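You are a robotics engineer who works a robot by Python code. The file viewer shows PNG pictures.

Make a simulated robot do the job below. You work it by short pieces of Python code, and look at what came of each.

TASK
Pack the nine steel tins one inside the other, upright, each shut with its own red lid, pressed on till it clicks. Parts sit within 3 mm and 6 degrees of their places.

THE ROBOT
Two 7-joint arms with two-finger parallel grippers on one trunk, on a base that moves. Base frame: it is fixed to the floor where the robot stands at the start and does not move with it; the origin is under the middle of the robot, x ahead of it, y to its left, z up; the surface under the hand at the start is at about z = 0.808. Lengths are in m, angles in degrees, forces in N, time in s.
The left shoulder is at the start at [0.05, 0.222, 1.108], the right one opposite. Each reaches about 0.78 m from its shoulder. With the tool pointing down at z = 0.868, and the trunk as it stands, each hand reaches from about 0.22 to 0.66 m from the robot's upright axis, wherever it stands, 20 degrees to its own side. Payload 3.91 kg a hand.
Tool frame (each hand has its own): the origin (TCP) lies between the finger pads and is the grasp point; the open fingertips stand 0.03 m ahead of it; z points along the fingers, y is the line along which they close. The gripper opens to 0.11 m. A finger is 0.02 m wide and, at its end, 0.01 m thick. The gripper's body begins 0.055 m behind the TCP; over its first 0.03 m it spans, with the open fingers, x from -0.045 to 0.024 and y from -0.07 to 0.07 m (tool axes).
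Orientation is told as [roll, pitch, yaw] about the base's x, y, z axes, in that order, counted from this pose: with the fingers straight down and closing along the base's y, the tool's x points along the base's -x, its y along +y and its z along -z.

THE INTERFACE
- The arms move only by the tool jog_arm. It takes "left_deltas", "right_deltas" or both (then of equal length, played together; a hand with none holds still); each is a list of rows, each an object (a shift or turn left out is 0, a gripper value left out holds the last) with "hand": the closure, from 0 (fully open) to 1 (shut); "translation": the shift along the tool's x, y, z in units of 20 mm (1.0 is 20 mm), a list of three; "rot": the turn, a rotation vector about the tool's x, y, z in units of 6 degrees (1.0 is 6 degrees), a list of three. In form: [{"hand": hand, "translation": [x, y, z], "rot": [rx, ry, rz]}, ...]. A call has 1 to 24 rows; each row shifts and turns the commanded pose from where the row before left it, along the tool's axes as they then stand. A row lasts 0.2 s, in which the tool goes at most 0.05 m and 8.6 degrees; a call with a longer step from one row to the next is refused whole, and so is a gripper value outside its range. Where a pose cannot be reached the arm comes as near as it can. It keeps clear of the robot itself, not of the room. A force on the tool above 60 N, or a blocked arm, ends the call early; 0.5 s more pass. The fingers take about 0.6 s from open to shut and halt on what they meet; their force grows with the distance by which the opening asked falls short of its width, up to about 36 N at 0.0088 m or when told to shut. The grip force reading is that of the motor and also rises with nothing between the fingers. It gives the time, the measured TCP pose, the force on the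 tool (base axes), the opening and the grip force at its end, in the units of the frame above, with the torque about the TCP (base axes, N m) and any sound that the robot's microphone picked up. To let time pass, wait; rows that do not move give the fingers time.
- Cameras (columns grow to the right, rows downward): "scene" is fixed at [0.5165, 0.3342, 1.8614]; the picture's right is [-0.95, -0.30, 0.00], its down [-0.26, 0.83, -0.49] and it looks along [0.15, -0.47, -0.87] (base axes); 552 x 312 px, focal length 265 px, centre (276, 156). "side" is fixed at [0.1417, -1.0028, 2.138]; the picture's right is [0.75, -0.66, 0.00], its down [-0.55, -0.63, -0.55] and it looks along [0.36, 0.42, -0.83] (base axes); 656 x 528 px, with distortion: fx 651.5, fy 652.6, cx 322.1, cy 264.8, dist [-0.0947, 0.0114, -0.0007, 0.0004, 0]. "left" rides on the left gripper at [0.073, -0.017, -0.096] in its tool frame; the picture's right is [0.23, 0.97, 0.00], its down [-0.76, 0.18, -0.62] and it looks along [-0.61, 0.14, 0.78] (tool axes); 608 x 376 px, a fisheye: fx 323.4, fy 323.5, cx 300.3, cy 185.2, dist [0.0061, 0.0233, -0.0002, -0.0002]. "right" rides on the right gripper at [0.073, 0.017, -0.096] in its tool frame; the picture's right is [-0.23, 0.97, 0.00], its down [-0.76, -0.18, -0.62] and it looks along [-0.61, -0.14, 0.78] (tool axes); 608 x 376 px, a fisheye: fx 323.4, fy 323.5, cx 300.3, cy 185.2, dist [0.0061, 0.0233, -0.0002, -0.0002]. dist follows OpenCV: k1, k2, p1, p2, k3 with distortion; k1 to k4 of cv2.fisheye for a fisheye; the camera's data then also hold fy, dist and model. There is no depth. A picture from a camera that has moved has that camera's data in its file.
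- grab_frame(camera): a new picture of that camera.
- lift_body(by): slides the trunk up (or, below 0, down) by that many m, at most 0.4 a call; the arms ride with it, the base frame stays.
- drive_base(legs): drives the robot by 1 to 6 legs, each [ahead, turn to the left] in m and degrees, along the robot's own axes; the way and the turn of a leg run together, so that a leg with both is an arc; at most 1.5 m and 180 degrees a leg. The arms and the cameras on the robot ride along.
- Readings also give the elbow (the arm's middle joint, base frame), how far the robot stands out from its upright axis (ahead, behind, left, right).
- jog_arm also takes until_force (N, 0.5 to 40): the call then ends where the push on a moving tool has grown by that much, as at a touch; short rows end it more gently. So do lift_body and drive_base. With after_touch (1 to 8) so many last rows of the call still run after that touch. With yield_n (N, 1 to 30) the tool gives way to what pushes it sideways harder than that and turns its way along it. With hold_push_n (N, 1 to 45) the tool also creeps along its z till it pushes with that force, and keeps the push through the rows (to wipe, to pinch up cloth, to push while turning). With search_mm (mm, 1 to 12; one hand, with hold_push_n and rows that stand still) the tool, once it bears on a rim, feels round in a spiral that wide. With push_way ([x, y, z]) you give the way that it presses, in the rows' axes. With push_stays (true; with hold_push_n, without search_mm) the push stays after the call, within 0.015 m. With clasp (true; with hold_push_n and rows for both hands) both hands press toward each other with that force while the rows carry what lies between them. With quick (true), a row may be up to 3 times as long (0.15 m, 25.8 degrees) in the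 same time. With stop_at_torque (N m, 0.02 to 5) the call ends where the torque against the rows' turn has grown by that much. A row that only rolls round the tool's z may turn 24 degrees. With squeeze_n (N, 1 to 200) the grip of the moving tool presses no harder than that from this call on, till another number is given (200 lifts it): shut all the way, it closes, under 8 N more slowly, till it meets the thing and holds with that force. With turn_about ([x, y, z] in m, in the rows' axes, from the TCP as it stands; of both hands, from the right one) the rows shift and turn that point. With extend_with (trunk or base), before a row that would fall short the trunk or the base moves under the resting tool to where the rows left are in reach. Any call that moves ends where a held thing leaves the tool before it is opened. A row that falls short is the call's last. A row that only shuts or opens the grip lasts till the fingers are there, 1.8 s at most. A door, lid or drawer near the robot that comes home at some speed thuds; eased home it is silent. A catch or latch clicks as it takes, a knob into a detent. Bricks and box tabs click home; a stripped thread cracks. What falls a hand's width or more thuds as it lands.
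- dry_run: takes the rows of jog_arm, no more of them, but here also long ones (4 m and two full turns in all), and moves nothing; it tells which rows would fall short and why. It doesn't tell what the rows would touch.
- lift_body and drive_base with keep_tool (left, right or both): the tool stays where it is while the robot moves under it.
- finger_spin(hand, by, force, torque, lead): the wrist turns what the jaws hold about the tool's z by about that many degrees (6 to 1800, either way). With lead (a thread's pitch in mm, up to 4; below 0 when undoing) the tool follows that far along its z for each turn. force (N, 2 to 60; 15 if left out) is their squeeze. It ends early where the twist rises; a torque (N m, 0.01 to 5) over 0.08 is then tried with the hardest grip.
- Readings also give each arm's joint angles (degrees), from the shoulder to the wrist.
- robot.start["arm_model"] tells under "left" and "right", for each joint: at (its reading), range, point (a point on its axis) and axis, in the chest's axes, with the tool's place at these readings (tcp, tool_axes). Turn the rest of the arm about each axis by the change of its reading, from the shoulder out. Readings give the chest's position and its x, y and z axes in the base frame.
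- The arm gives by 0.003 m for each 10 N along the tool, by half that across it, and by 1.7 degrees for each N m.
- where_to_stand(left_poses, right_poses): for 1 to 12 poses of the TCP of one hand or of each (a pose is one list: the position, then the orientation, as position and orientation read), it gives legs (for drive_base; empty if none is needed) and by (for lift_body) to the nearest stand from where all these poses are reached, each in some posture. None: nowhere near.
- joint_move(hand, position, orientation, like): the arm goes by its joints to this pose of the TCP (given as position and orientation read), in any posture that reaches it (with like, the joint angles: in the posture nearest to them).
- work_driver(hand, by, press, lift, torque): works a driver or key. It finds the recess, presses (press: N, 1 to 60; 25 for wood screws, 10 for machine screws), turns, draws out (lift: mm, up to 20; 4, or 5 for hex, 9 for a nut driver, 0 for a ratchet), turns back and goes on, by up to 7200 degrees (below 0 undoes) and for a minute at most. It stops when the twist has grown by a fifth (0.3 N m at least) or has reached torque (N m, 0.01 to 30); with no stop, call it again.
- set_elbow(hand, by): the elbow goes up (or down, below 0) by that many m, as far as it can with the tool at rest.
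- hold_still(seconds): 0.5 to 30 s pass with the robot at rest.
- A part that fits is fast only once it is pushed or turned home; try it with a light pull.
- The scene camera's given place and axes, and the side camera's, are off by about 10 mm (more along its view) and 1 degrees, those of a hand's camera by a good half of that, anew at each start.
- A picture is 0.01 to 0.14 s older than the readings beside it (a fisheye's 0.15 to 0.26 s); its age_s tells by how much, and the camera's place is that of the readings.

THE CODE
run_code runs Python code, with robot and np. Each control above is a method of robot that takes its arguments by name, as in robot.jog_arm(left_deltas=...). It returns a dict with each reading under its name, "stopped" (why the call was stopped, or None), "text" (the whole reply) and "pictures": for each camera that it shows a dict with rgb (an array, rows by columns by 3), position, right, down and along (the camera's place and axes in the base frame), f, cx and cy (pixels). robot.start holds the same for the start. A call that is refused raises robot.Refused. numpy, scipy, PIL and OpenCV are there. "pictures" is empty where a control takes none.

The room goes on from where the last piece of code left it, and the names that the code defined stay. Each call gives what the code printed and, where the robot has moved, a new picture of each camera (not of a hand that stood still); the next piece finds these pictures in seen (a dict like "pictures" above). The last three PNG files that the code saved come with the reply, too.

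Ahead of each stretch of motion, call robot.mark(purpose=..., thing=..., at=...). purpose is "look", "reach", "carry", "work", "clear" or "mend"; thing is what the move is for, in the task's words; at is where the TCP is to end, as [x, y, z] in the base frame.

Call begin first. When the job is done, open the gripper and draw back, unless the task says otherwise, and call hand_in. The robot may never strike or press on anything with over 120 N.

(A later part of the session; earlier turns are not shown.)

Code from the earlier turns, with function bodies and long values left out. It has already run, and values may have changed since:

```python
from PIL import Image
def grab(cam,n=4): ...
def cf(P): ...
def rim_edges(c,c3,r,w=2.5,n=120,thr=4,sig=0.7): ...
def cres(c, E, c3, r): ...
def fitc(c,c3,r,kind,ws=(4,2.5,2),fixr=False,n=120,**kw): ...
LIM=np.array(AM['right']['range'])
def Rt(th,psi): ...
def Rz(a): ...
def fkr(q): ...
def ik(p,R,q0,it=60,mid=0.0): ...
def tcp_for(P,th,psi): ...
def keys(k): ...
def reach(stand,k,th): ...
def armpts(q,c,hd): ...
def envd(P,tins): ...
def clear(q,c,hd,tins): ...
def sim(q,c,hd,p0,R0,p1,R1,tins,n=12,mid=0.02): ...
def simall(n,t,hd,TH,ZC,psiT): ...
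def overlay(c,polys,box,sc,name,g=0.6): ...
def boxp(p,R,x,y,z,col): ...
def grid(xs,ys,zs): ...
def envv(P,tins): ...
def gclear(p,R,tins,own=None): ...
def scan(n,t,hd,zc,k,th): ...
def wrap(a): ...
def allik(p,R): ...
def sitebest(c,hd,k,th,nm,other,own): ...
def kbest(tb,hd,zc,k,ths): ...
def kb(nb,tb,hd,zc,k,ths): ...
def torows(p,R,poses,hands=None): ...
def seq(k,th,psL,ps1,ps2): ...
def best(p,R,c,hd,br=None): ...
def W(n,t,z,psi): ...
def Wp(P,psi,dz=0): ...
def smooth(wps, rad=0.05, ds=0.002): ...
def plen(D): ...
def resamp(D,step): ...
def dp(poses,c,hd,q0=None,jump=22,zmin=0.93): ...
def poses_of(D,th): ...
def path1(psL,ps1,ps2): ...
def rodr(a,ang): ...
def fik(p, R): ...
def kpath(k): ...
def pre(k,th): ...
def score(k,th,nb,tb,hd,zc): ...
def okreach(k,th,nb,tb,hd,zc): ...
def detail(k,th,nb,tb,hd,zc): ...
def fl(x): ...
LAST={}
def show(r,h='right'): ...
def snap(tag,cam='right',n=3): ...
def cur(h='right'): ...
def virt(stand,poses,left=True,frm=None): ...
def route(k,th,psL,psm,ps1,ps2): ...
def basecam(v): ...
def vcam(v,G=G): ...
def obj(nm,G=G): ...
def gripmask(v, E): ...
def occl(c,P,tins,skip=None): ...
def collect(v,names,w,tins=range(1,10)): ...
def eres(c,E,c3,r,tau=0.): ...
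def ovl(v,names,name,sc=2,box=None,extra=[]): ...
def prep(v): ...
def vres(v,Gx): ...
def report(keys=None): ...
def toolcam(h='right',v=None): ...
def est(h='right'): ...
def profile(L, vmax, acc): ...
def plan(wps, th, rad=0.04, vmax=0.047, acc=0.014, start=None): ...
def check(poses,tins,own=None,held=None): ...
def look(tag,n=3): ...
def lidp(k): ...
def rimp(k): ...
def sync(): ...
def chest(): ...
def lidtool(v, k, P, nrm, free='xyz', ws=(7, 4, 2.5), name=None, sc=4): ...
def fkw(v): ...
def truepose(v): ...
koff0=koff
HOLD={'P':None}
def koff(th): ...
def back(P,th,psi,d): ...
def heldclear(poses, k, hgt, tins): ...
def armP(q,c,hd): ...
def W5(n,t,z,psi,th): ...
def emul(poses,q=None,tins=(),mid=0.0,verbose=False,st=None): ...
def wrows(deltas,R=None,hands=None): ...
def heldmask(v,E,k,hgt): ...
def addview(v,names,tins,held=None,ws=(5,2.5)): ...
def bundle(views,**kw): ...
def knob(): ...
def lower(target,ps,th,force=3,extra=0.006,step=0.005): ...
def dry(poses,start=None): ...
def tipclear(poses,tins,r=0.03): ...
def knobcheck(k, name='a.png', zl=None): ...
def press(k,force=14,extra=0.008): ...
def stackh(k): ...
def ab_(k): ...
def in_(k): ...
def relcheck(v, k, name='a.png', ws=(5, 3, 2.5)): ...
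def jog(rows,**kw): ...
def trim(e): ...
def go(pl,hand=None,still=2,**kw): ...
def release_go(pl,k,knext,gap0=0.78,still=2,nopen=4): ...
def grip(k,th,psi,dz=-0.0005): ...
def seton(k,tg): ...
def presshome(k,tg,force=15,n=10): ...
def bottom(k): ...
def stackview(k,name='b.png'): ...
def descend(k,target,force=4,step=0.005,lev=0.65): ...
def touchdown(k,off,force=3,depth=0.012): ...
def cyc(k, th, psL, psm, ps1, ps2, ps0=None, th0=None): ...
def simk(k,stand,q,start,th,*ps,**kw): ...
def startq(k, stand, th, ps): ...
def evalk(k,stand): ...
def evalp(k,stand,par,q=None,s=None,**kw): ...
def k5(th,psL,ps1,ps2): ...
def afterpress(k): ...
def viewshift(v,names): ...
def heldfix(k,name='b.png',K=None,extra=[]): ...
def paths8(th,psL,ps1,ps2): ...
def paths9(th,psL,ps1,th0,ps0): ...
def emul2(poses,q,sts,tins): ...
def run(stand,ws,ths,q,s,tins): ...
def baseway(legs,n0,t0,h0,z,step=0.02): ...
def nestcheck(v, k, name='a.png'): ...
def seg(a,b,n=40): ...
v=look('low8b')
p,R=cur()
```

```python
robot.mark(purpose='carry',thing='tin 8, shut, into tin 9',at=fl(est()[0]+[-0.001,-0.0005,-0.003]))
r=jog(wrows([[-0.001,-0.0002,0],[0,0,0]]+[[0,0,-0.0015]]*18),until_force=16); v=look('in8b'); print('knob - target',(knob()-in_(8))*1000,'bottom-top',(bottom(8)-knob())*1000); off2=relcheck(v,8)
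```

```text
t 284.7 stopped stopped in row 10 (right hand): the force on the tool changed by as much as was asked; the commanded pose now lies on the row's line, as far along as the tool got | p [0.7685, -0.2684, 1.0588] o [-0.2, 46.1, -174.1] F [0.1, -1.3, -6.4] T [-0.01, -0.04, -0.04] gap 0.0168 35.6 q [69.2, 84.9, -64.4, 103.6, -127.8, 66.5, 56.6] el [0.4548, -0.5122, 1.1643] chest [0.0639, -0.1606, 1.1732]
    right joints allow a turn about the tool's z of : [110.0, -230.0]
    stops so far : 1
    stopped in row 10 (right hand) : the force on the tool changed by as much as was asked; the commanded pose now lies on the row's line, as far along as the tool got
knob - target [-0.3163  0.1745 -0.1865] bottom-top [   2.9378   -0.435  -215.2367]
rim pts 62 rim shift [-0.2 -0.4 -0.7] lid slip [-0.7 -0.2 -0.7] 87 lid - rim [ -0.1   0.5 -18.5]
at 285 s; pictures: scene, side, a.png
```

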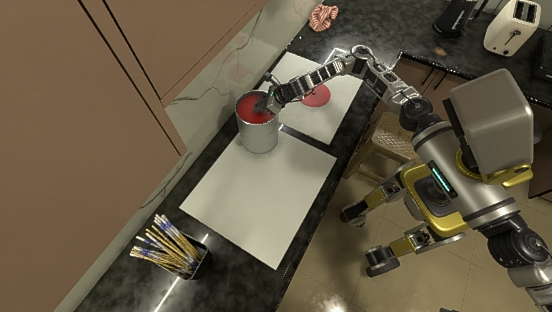

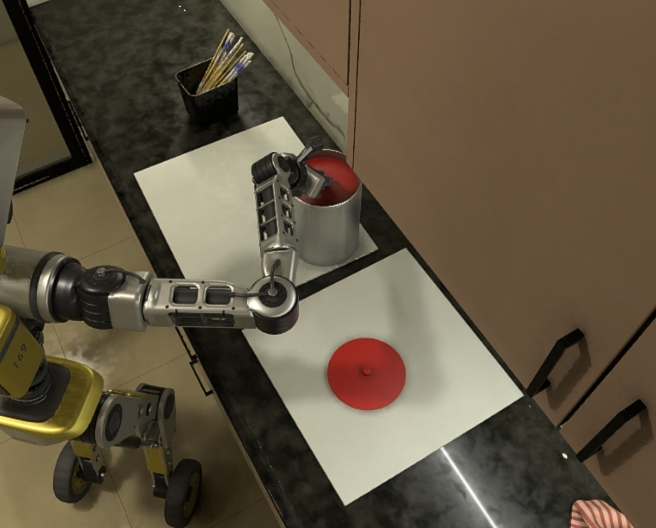

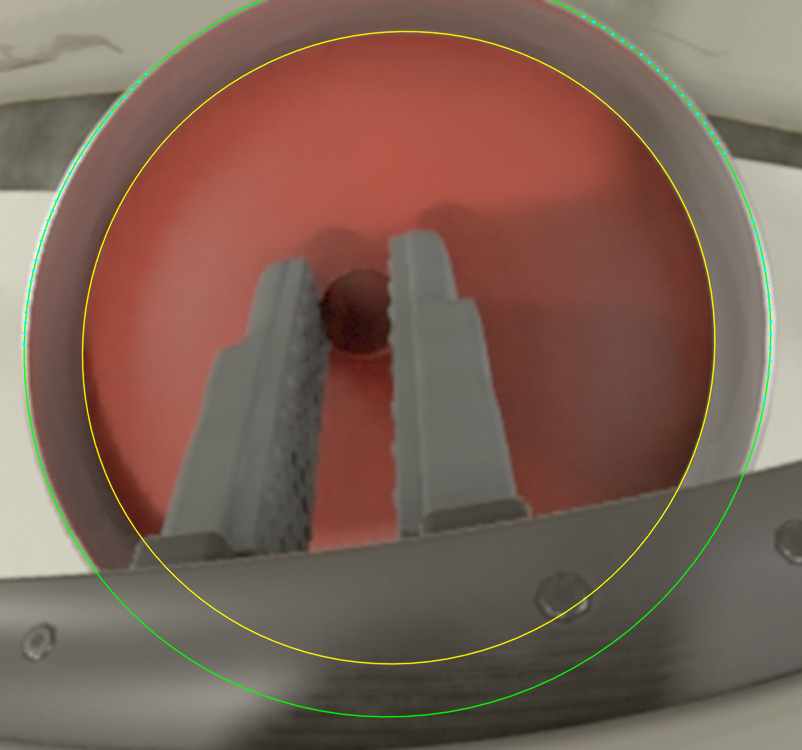

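```python
HOLD['P']=None
p,R=est(); th=np.degrees(np.arccos(-R[2,2])); K=p+R@koff(th); L=lidp(9); T=rimp(9)+[0,0,0.0025]; q0=np.array(LAST['r']['right_joint angles'],float)
for th9 in (25,30,35,40):
  for psL,psT in ((-35,0),(-20,5)):
    wps=[np.r_[K[:2],1.105,4,th],W5(.765,-.32,1.09,psL*.7,th9+3),Wp(L,psL,0.08),Wp(L,psL,0.022)]
    pl=plan(wps,th9,rad=0.045,acc=0.014); P2=pl[1]+[tcp_for(L,th9,psL)]
    Q,cl,em=emul2(P2,q0,[chest()]*99,[9]); m=np.minimum(Q-LIM[:,0],LIM[:,1]-Q).min(0)
    w2=[Wp(L,psL,0.10),W5(.745,-.36,1.115,psL*.7,th9),Wp(T,psT,0.06),Wp(T,psT,0)]
    p2=plan(w2,th9,rad=0.045,acc=0.013,start=P2[-1]); Q2,cl2,em2=emul2(p2[1],Q[-1],[chest()]*99,[9]); m2=np.minimum(Q2-LIM[:,0],LIM[:,1]-Q2).min(0)
    print(th9,psL,len(pl[1]),check(P2,[9],9),tipclear(pl[1][2:],[9]),m.round(),cl,round(em,3),'|',len(p2[1]),heldclear(p2[1][:-4],9,0.012,[9]),m2.round(),cl2,round(em2,3))
```

```text
25 -35 15 (0.027, 'T9', 0) (0.049, 9, 2) [ 89.  21.  31.  36.  37.  23. 104.] (0.114, 'cabR') 0.0 | 16 (0.055, 9, 11) [ 90.  19.  34.  37.  42.   8. 106.] (0.07, 'cabR') 0.0
25 -20 15 (0.027, 'T9', 0) (0.049, 9, 2) [ 85.  18.  30.  37.  37.  29. 116.] (0.105, 'cabR') 0.0 | 17 (0.055, 9, 12) [ 86.  17.  32.  38.  43.  10. 129.] (0.062, 'cabR') 0.0
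30 -35 15 (0.027, 'T9', 0) (0.049, 9, 2) [88. 19. 29. 32. 35. 27. 95.] (0.118, 'T9') 0.0 | 16 (0.056, 9, 11) [89. 18. 32. 33. 37. 12. 97.] (0.085, 'cabR') 0.0
30 -20 15 (0.027, 'T9', 0) (0.049, 9, 2) [ 83.  16.  27.  33.  37.  33. 116.] (0.116, 'cabR') 0.0 | 17 (0.056, 9, 12) [ 85.  15.  30.  34.  42.  14. 122.] (0.075, 'cabR') 0.0
35 -35 15 (0.027, 'T9', 0) (0.049, 9, 2) [86. 18. 26. 28. 23. 30. 86.] (0.118, 'T9') 0.0 | 16 (0.057, 9, 11) [88. 16. 29. 29. 25. 16. 88.] (0.101, 'cabR') 0.0
35 -20 15 (0.027, 'T9', 0) (0.049, 9, 2) [ 80.  14.  24.  29.  31.  35. 113.] (0.118, 'T9') 0.0 | 16 (0.057, 9, 11) [ 82.  12.  27.  30.  34.  19. 114.] (0.093, 'cabR') 0.0
40 -35 15 (0.027, 'T9', 0) (0.049, 9, 2) [84. 17. 23. 24. 12. 33. 77.] (0.118, 'T9') 0.0 | 16 (0.058, 9, 11) [86. 15. 26. 25. 14. 21. 79.] (0.118, 'cabR') 0.0
40 -20 15 (0.027, 'T9', 0) (0.049, 9, 2) [ 76.  12.  21.  25.  19.  36. 106.] (0.118, 'T9') 0.0 | 16 (0.058, 9, 11) [ 78.  11.  24.  27.  22.  24. 107.] (0.109, 'cabR') 0.0
at 285 s; pictures: none, as the robot has not moved
```

```python
wps=[np.r_[K[:2],1.105,4,th],W5(.765,-.32,1.085,-20,36),Wp(L,-30,0.08),Wp(L,-30,0.022)]
pl=plan(wps,33,rad=0.045,acc=0.013); P2=pl[1]+[tcp_for(L-[0,0,0.002],33,-30)]
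print(len(pl[1]),check(P2,[9],9),tipclear(pl[1][2:],[9]),emul(P2,None,[9]),dry(P2))
for P_,R_ in pl[1][:4]: print((P_+R_@koff(th)-K).round(4))
assert check(P2,[9],9)[0]>0.02 and tipclear(pl[1][2:],[9])[0]>0.03
release_go(pl,8,9,nopen=3)
v=look('hoverL9'); addview(v,['L9'],[9]); knobcheck(8,'b.png')
p,R=est(); print('hover err',(p+R@koff0(33)-lidp(9))*1000,viewshift(v,list(v['E'])))
```

```text
15 (0.027, 'T9', 0) (0.047, 9, 2) (array([  85.,  124., -121.,  102., -135.,   39.,   75.]), (0.117, 'T9', 0), (17, 'j2', 11), 130, np.float64(0.0)) every row is in reach
[0.     0.     0.0128]
[-0.0001 -0.0002  0.0384]
[-0.0086 -0.017   0.07  ]
[-0.0298 -0.0593  0.0714]
t 290.8 stopped None | p [0.6002, -0.5982, 0.8763] o [0.4, 32.5, 150.1] F [0.3, -0.8, -0.3] T [-0.01, -0.04, 0.0] gap 0.0359 0.0 q [82.4, 125.2, -114.5, 104.5, -130.0, 42.1, 71.2] el [0.2725, -0.5988, 1.1823] chest [0.063, -0.1607, 1.1721]
    left_mean force : [0.17, 0.22, -0.23]
    right_mean force : [-0.1, 0.04, -0.19]
    right joints allow a turn about the tool's z of : [140.0, -310.0]
    stops so far : 1
hoverL9 {'L9': 65} [ 0.  -0.3  1.2  0.4  0.2  0. ] 0.13
L9 [ 609.15 -607.07] [0.29 0.28]
hover err [-0.17    3.8802 22.3736] {'L9': array([ 0.1, -0.2])}
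at 291 s; pictures: scene, right, side, b.png
```

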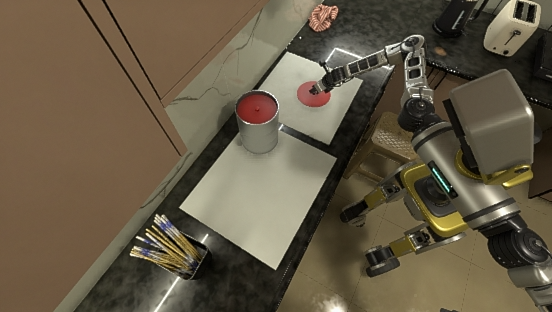

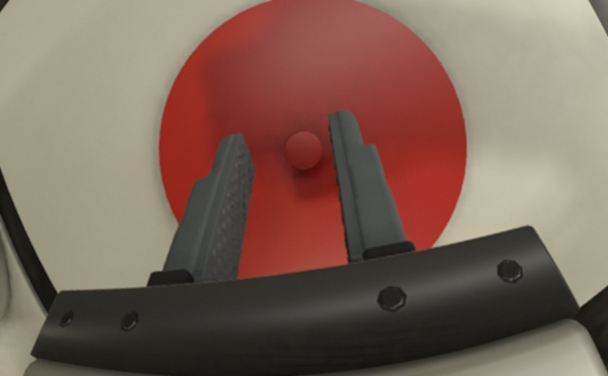

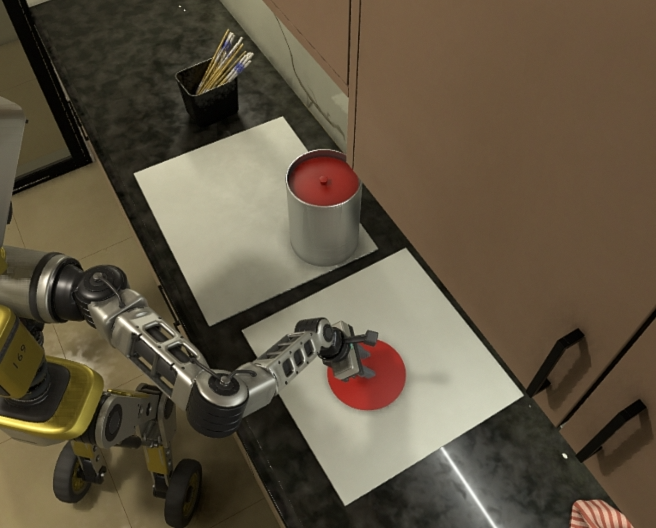

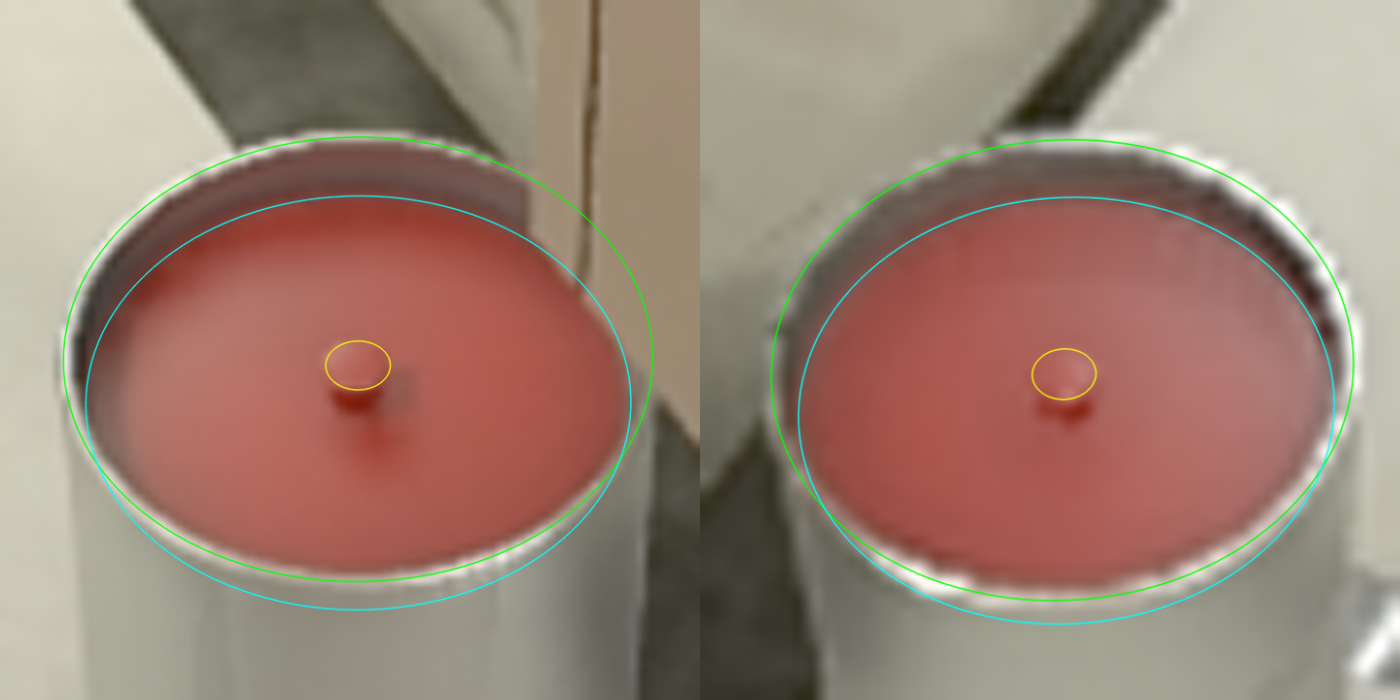

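```python
v=grip(9,33,-30)
tg=rimp(9)+[0,0,0.0025]; L=knob()
w2=[Wp(L,-30,0.10),W5(.745,-.36,1.115,-21,33),Wp(tg,0,0.06),Wp(tg,0,0.012)]
pl=plan(w2,33,rad=0.04,acc=0.011); print(len(pl[1]),check(pl[1],[9],9),heldclear(pl[1][:-4],9,0.012,[9]),emul(pl[1],None,[9]),dry(pl[1]))
```

```text
t 292.5 stopped None | p [0.6007, -0.6034, 0.8536] o [-0.3, 32.8, 149.8] F [-0.5, 0.2, 0.7] T [0.09, -0.02, 0.0] gap 0.0164 34.9 q [86.5, 124.2, -121.0, 101.6, -133.9, 38.9, 73.3] el [0.2778, -0.602, 1.1742] chest [0.064, -0.1608, 1.1751]
    left_mean force : [-0.4, 0.08, 0.25]
    right_mean force : [-0.05, 0.14, 0.07]
    right joints allow a turn about the tool's z of : [130.0, -310.0]
    stops so far : 1
lid in tool [-8.8623  0.3283 32.8161] planned [-9.0765  0.     32.9845] (84, np.float64(0.1782456300956363)) world [-0.1809 -1.3309 -0.3674]
17 (0.055, 'counter', 0) (0.051, 9, 12) (array([  61.,   71.,  -38.,   91., -124.,   92.,   46.]), (0.088, 'cabR', 8), (15, 'j2', 3), 132, np.float64(0.0)) every row is in reach
at 293 s; pictures: scene, right, side, a.png
```

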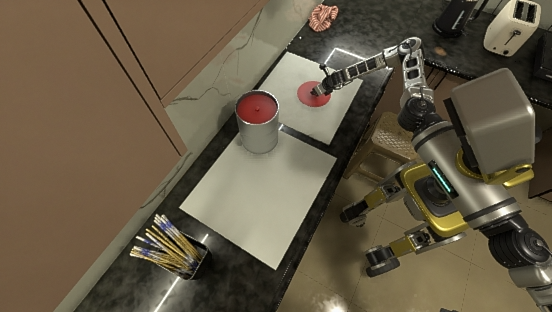

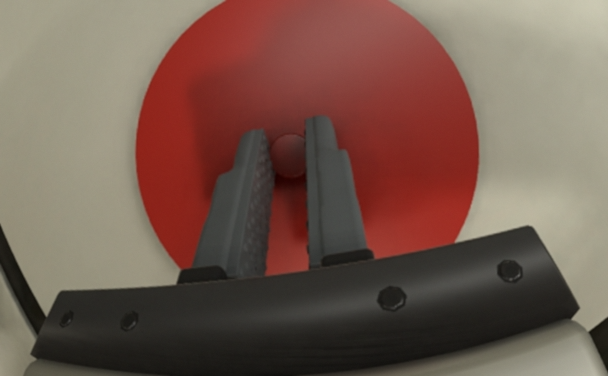

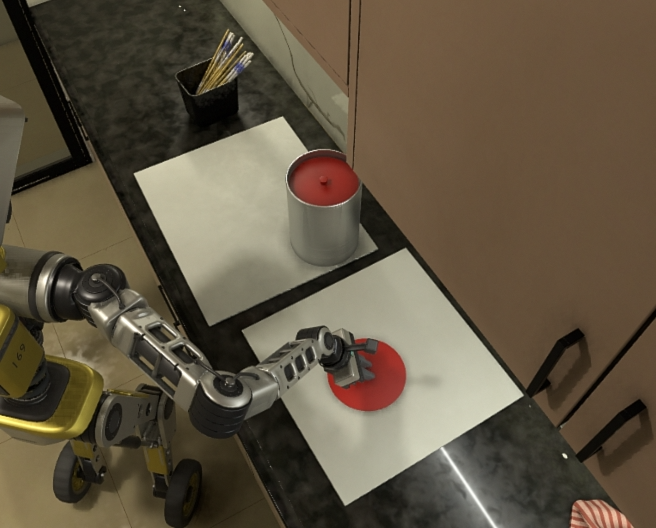

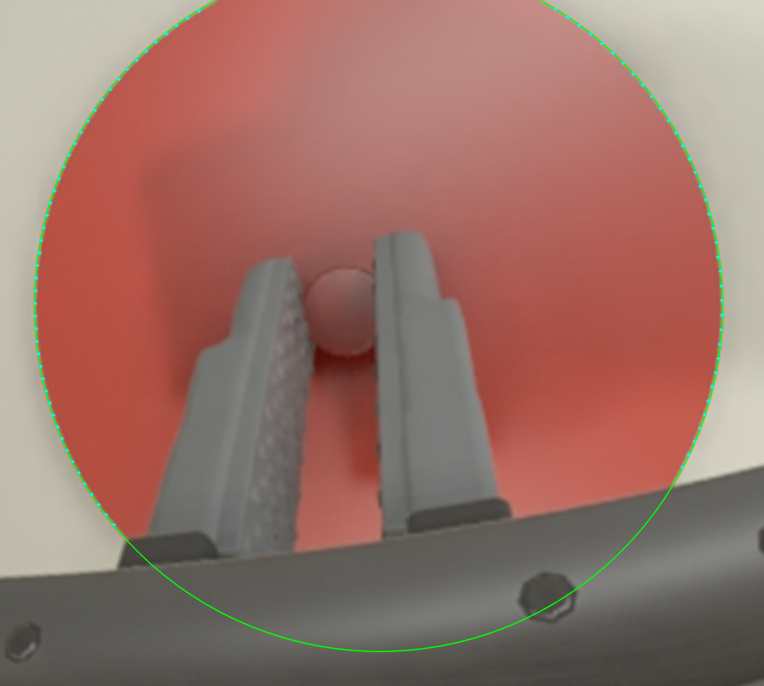

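```python
w2=[Wp(L,-30,0.10),W5(.745,-.36,1.105,-21,33),Wp(tg,0,0.055),Wp(tg,0,0.012)]
pl=plan(w2,32.9,rad=0.04,acc=0.011); print(len(pl[1]),heldclear(pl[1][:-4],9,0.012,[9]))
robot.mark(purpose='carry',thing='lid of tin 9 (the largest)',at=fl(pl[1][-1][0]))
go(pl)
v=look('hoverT9'); print('hover',(knob()-tg)*1000,'tcp-only',(cur()[0]+cur()[1]@HOLD['P']-tg)*1000)
o=lidtool(v,9,HOLD['P'],HOLD['up'],'xyz'); print('slip',(o[0]-HOLD['P'])*1000,o[2:])
heldfix(9)
```

```text
17 (0.045, 9, 10)
t 296.4 stopped None | p [0.7719, -0.2692, 1.0957] o [0.4, 33.1, -179.7] F [-0.8, 0.8, -1.0] T [-0.02, -0.02, -0.03] gap 0.0164 35.9 q [63.2, 72.3, -41.0, 91.3, -123.7, 91.3, 46.1] el [0.4892, -0.4642, 1.1428] chest [0.0619, -0.1616, 1.177]
    left_mean force : [0.12, -0.29, 0.07]
    right_mean force : [0.03, -0.35, -1.49]
    right joints allow a turn about the tool's z of : [130.0, -220.0]
    stops so far : 1
hover [-0.8039 -2.2244 12.1755] tcp-only [-0.4946 -2.1435 13.5533]
slip [ 0.2925 -0.1095  0.3706] (84, np.float64(0.4001001527861432))
side 57 seen - reading [-0.4 -0.5  0. ] seen - tin [-1.2 -2.7]
scene 94 seen - reading [-0.   2.8  0. ] seen - tin [-0.8  0.6]
at 296 s; pictures: scene, right, side, b.png
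```

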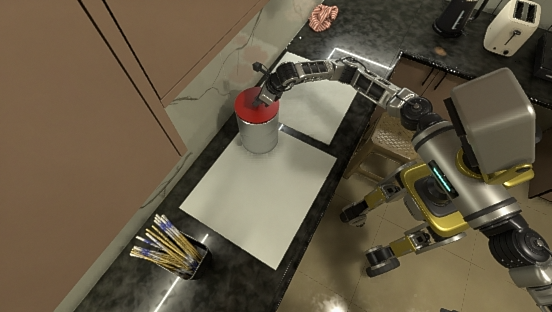

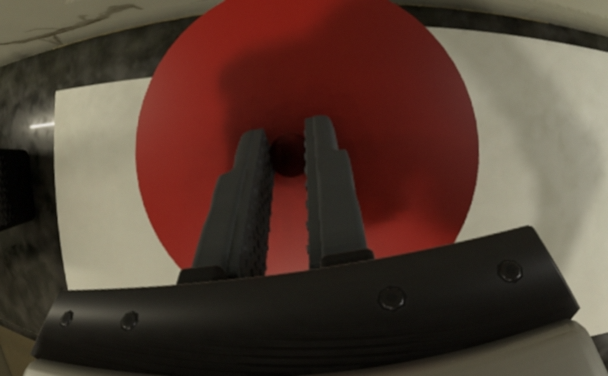

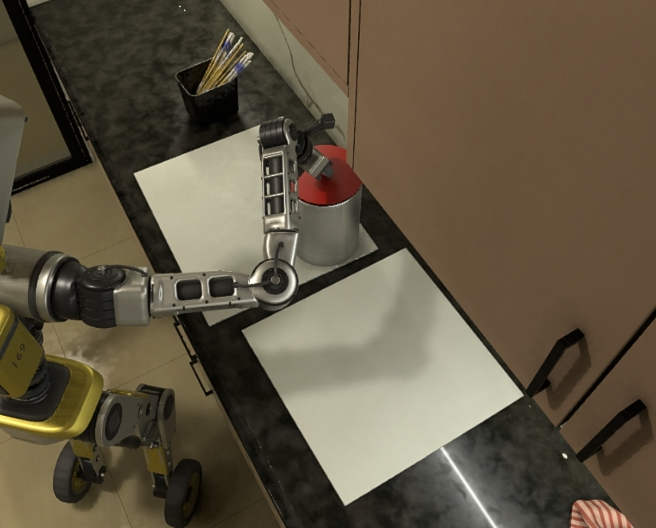

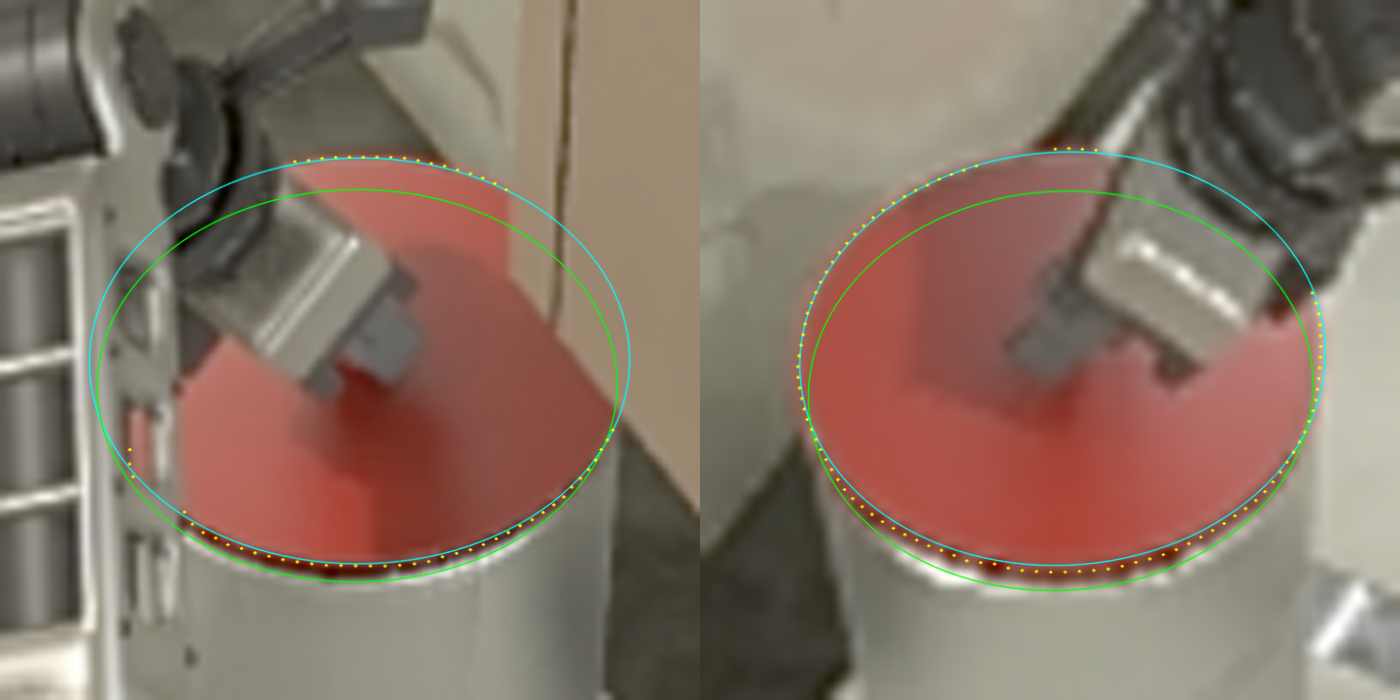

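```python
e=seton(9,tg+[0,0.0003,0])
if e[2]<0.003:
    r=presshome(9,tg,force=28,n=22)
```

```text
hover error [  0.8039   2.5244 -12.1755] level 0.7077088024190767
t 298.8 stopped stopped in row 9 (right hand): the force on the tool changed by as much as was asked; the commanded pose now lies on the row's line, as far along as the tool got | p [0.7715, -0.2667, 1.0836] o [0.3, 33.1, -179.8] F [0.0, -2.8, -0.3] T [0.04, 0.01, -0.01] gap 0.0164 36.6 q [61.7, 72.3, -41.4, 91.6, -124.0, 90.0, 47.1] el [0.4855, -0.4649, 1.141] chest [0.0619, -0.1619, 1.177]
    right joints allow a turn about the tool's z of : [150.0, -220.0]
    stops so far : 1
    stopped in row 9 (right hand) : the force on the tool changed by as much as was asked; the commanded pose now lies on the row's line, as far along as the tool got
touch: lid - seat [-1.1026  0.3487  0.8443] None
t 302.4 stopped stopped in row 15 (right hand): the force on the tool changed by as much as was asked; the commanded pose now lies on the row's line, as far along as the tool got | p [0.772, -0.2676, 1.0821] o [-0.1, 35.0, 179.9] F [-4.3, -0.6, 3.4] T [-0.09, 0.03, -0.03] gap 0.0164 36.3 q [60.0, 73.7, -41.2, 93.3, -124.6, 87.5, 48.6] el [0.4854, -0.4686, 1.1388] chest [0.0625, -0.1609, 1.1755]
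    right joints allow a turn about the tool's z of : [150.0, -220.0]
    heard : snap
    stops so far : 1
    stopped in row 15 (right hand) : the force on the tool changed by as much as was asked; the commanded pose now lies on the row's line, as far along as the tool got
press: lid - seat [ 0.3472 -0.3938 -0.6257] heard snap
at 302 s; pictures: scene, right, side
```

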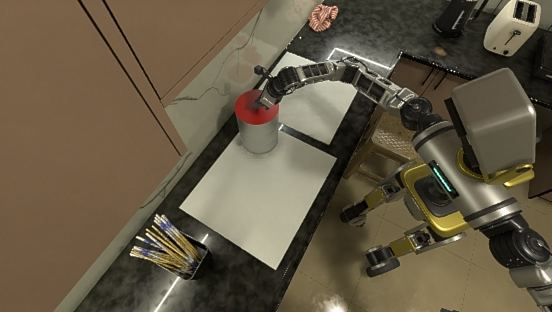

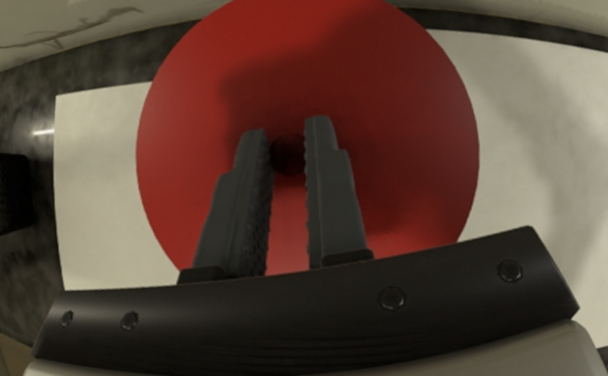

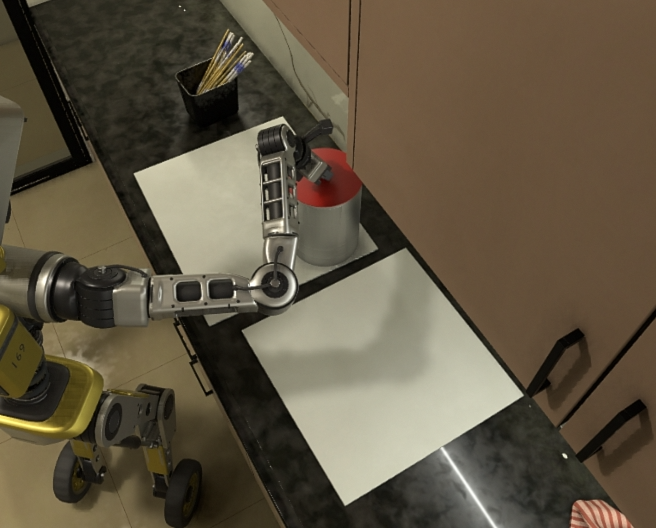

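```python
K0=knob()
robot.mark(purpose='work',thing='lid of tin 9 (the largest), light pull to check',at=fl(est()[0]))
r=jog(wrows([[-0.0007,0,0.0012]]+[[0,0,0.0012]]*4+[[0,0,0]]*3))
v=look('pull9'); print('knob moved',(knob()-K0)*1000,r.get('heard'))
```

```text
t 304.1 stopped None | p [0.7722, -0.2675, 1.0822] o [-0.1, 34.8, 180.0] F [-2.9, -1.1, -5.3] T [0.06, -0.03, -0.01] gap 0.0164 36.1 q [60.2, 73.5, -41.2, 93.3, -124.5, 87.9, 48.4] el [0.4833, -0.4732, 1.1403] chest [0.0636, -0.1612, 1.1757]
    left_mean force : [-0.09, -0.19, 0.12]
    right_mean force : [-3.02, -1.89, -4.83]
    right joints allow a turn about the tool's z of : [150.0, -220.0]
    stops so far : 1
knob moved [-0.1955  0.8567  0.1725] None
at 304 s; pictures: scene, side
```

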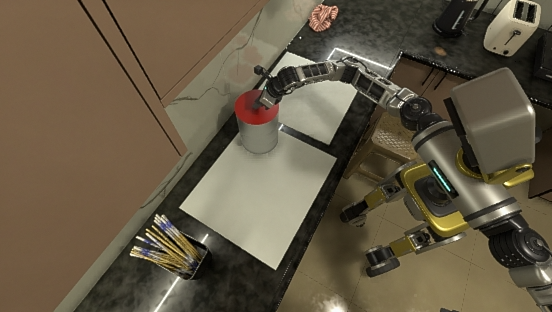

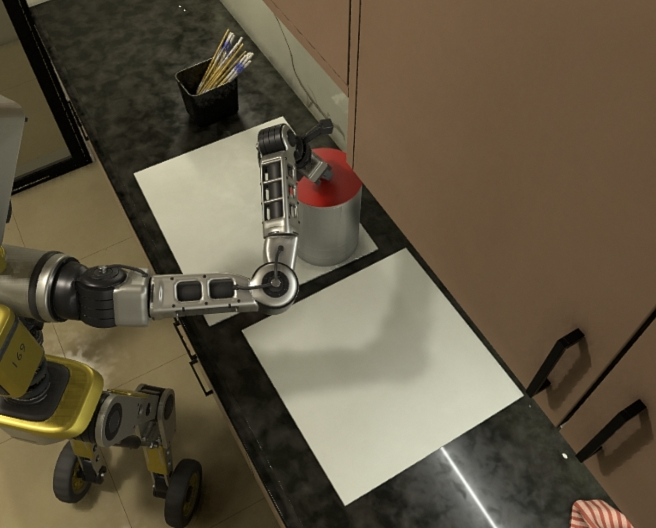

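```python
HOLD['P']=None
p,R=est(); th=np.degrees(np.arccos(-R[2,2])); K=p+R@koff(th); Kc=cf(K)
pl=plan([np.r_[K[:2],K[2]+0.05,0,th],W5(Kc[0]-0.13,Kc[1]-0.02,K[2]+0.085,-5,th)],th,rad=0.035,acc=0.013); n=len(pl[1])
print(n,check(pl[1],[9],9),emul(pl[1],None,[9]),dry(pl[1]))
robot.mark(purpose='clear',thing='the nine packed tins',at=fl(pl[1][-1][0]))
robot.jog_arm(right_deltas=[{'hand':0.7}])
go(pl,hand=[0.6,0.3]+[0.0]*n,still=3)
v=look('final'); heldfix(9,K=rimp(9)+[0,0,0.0025])
```

```text
7 (0.063, 'T9', 0) (array([  69.,   77.,  -35.,  119., -115.,  115.,   68.]), (0.143, 'T9', 0), (0, 'j6', 6), 77, np.float64(0.0)) every row is in reach
t 307.2 stopped None | p [0.643, -0.2574, 1.1719] o [0.1, 35.1, 175.0] F [-0.1, 0.3, 0.5] T [-0.01, -0.02, -0.01] gap 0.11 0.0 q [69.7, 76.1, -34.4, 117.9, -115.5, 115.2, 66.6] el [0.4801, -0.4804, 1.1644] chest [0.0635, -0.1609, 1.1758]
    left_mean force : [0.1, -0.09, 0.13]
    right_mean force : [-0.39, -0.13, 0.05]
    right joints allow a turn about the tool's z of : [100.0, -240.0]
    stops so far : 1
side 90 seen - reading [-0.4 -0.1  0. ] seen - tin [-0.4 -0.1]
scene 120 seen - reading [0.5 0.5 0. ] seen - tin [0.5 0.5]
at 307 s; pictures: scene, right, side, b.png
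```

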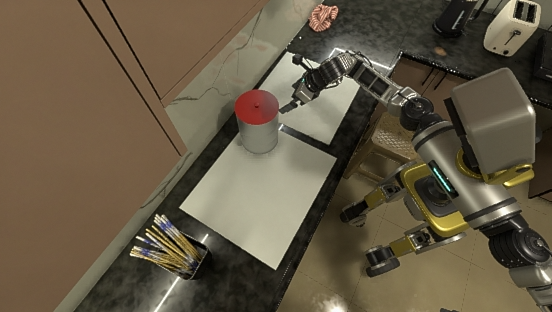

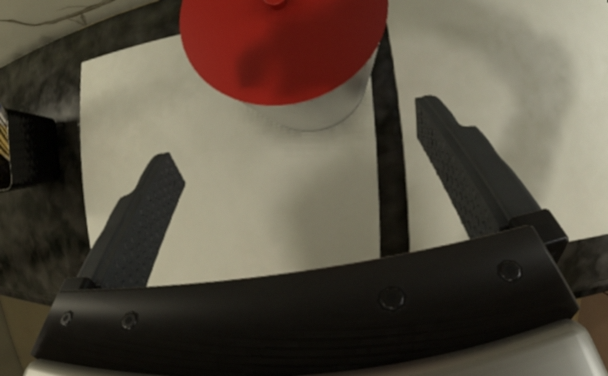

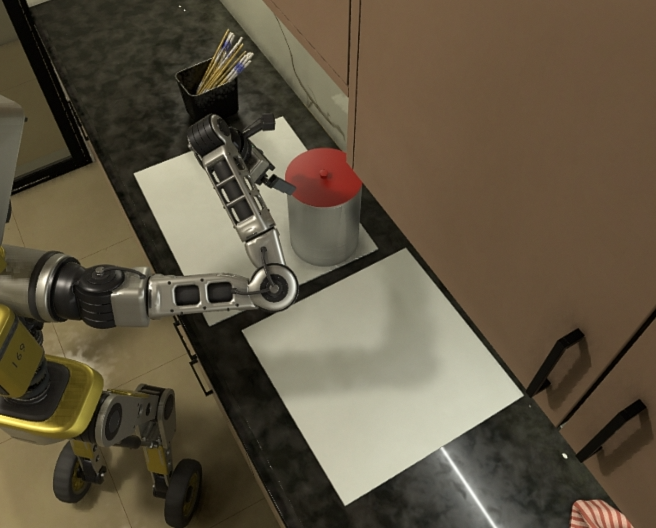

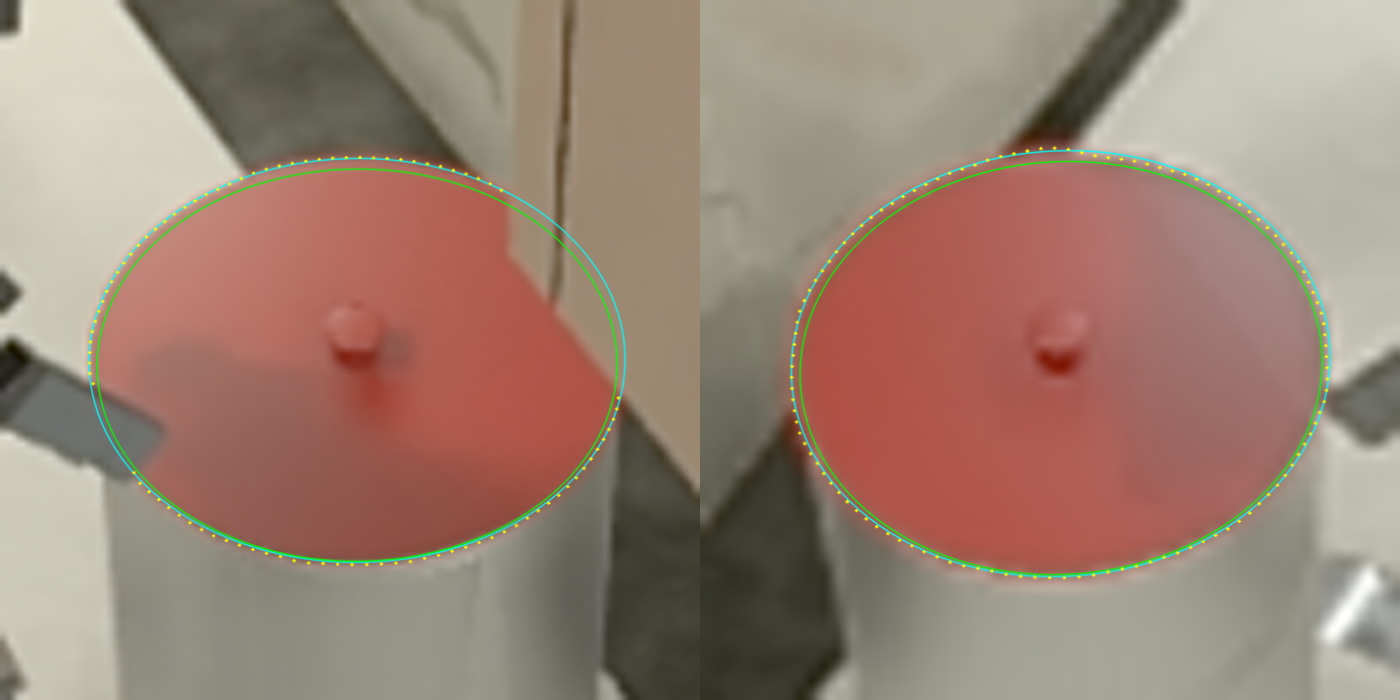

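```python
s0=robot.start['pictures']
for nm,f in (('scene','a.png'),('side','b.png')):
    a=np.asarray(s0[nm]['rgb']).astype(np.uint8); b=grab(nm,3)['rgb'].astype(np.uint8)
    Image.fromarray(np.hstack([a,b])).resize((int(a.shape[1]*2*1.3),int(a.shape[0]*1.3))).save(f)
```

```text
at 307 s; pictures: a.png, b.png
```

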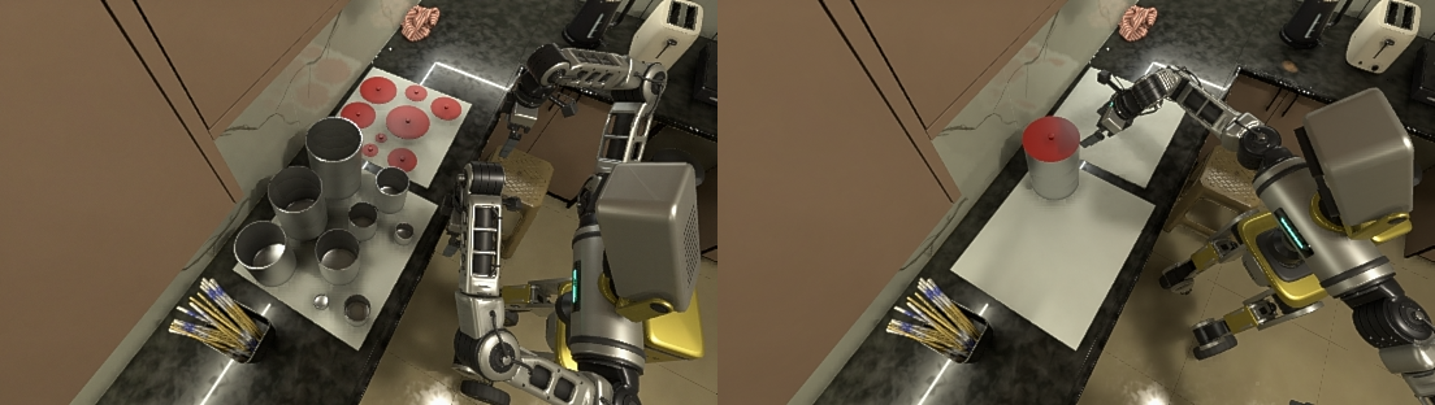

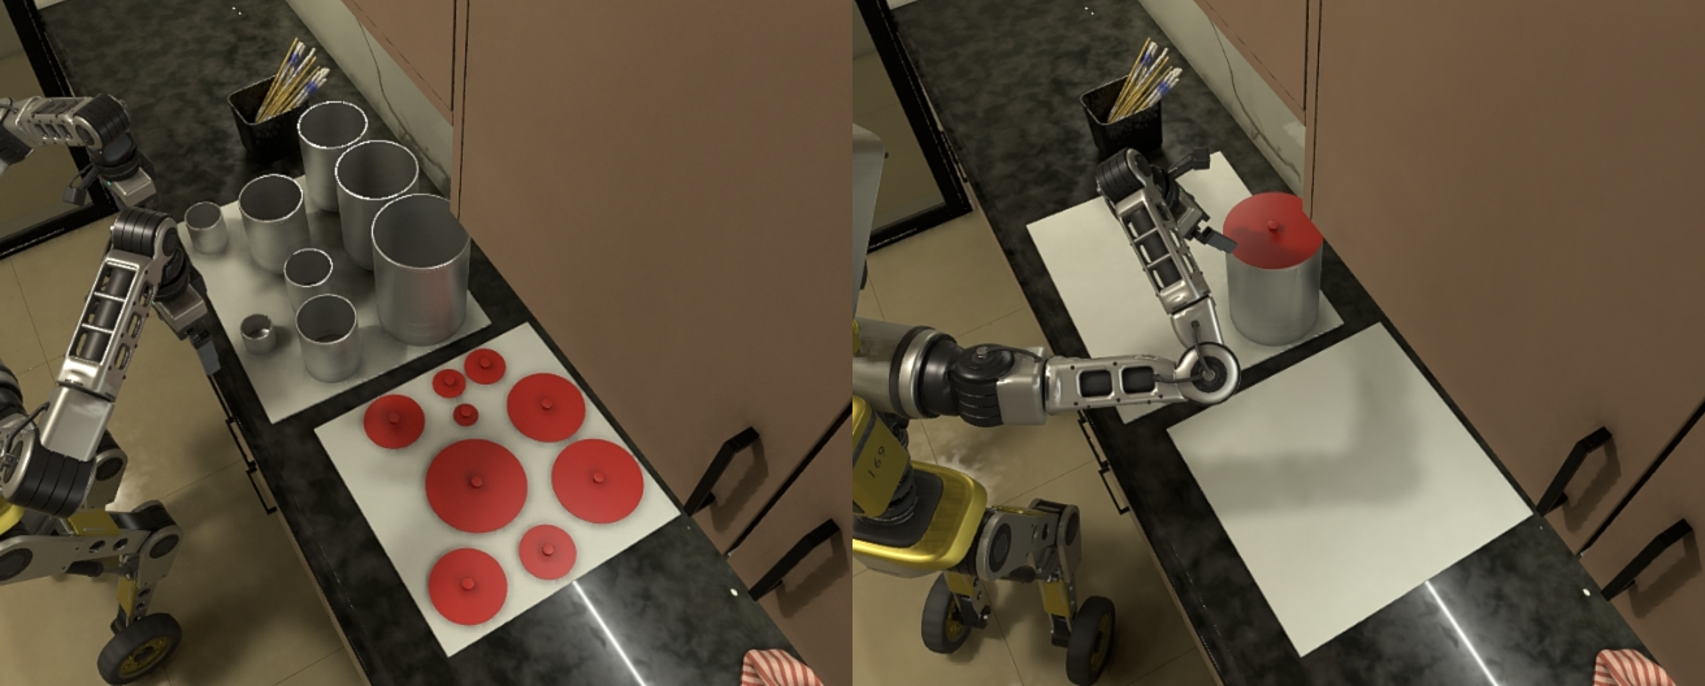

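Request:
hand_in()

```text
Handed in.
```

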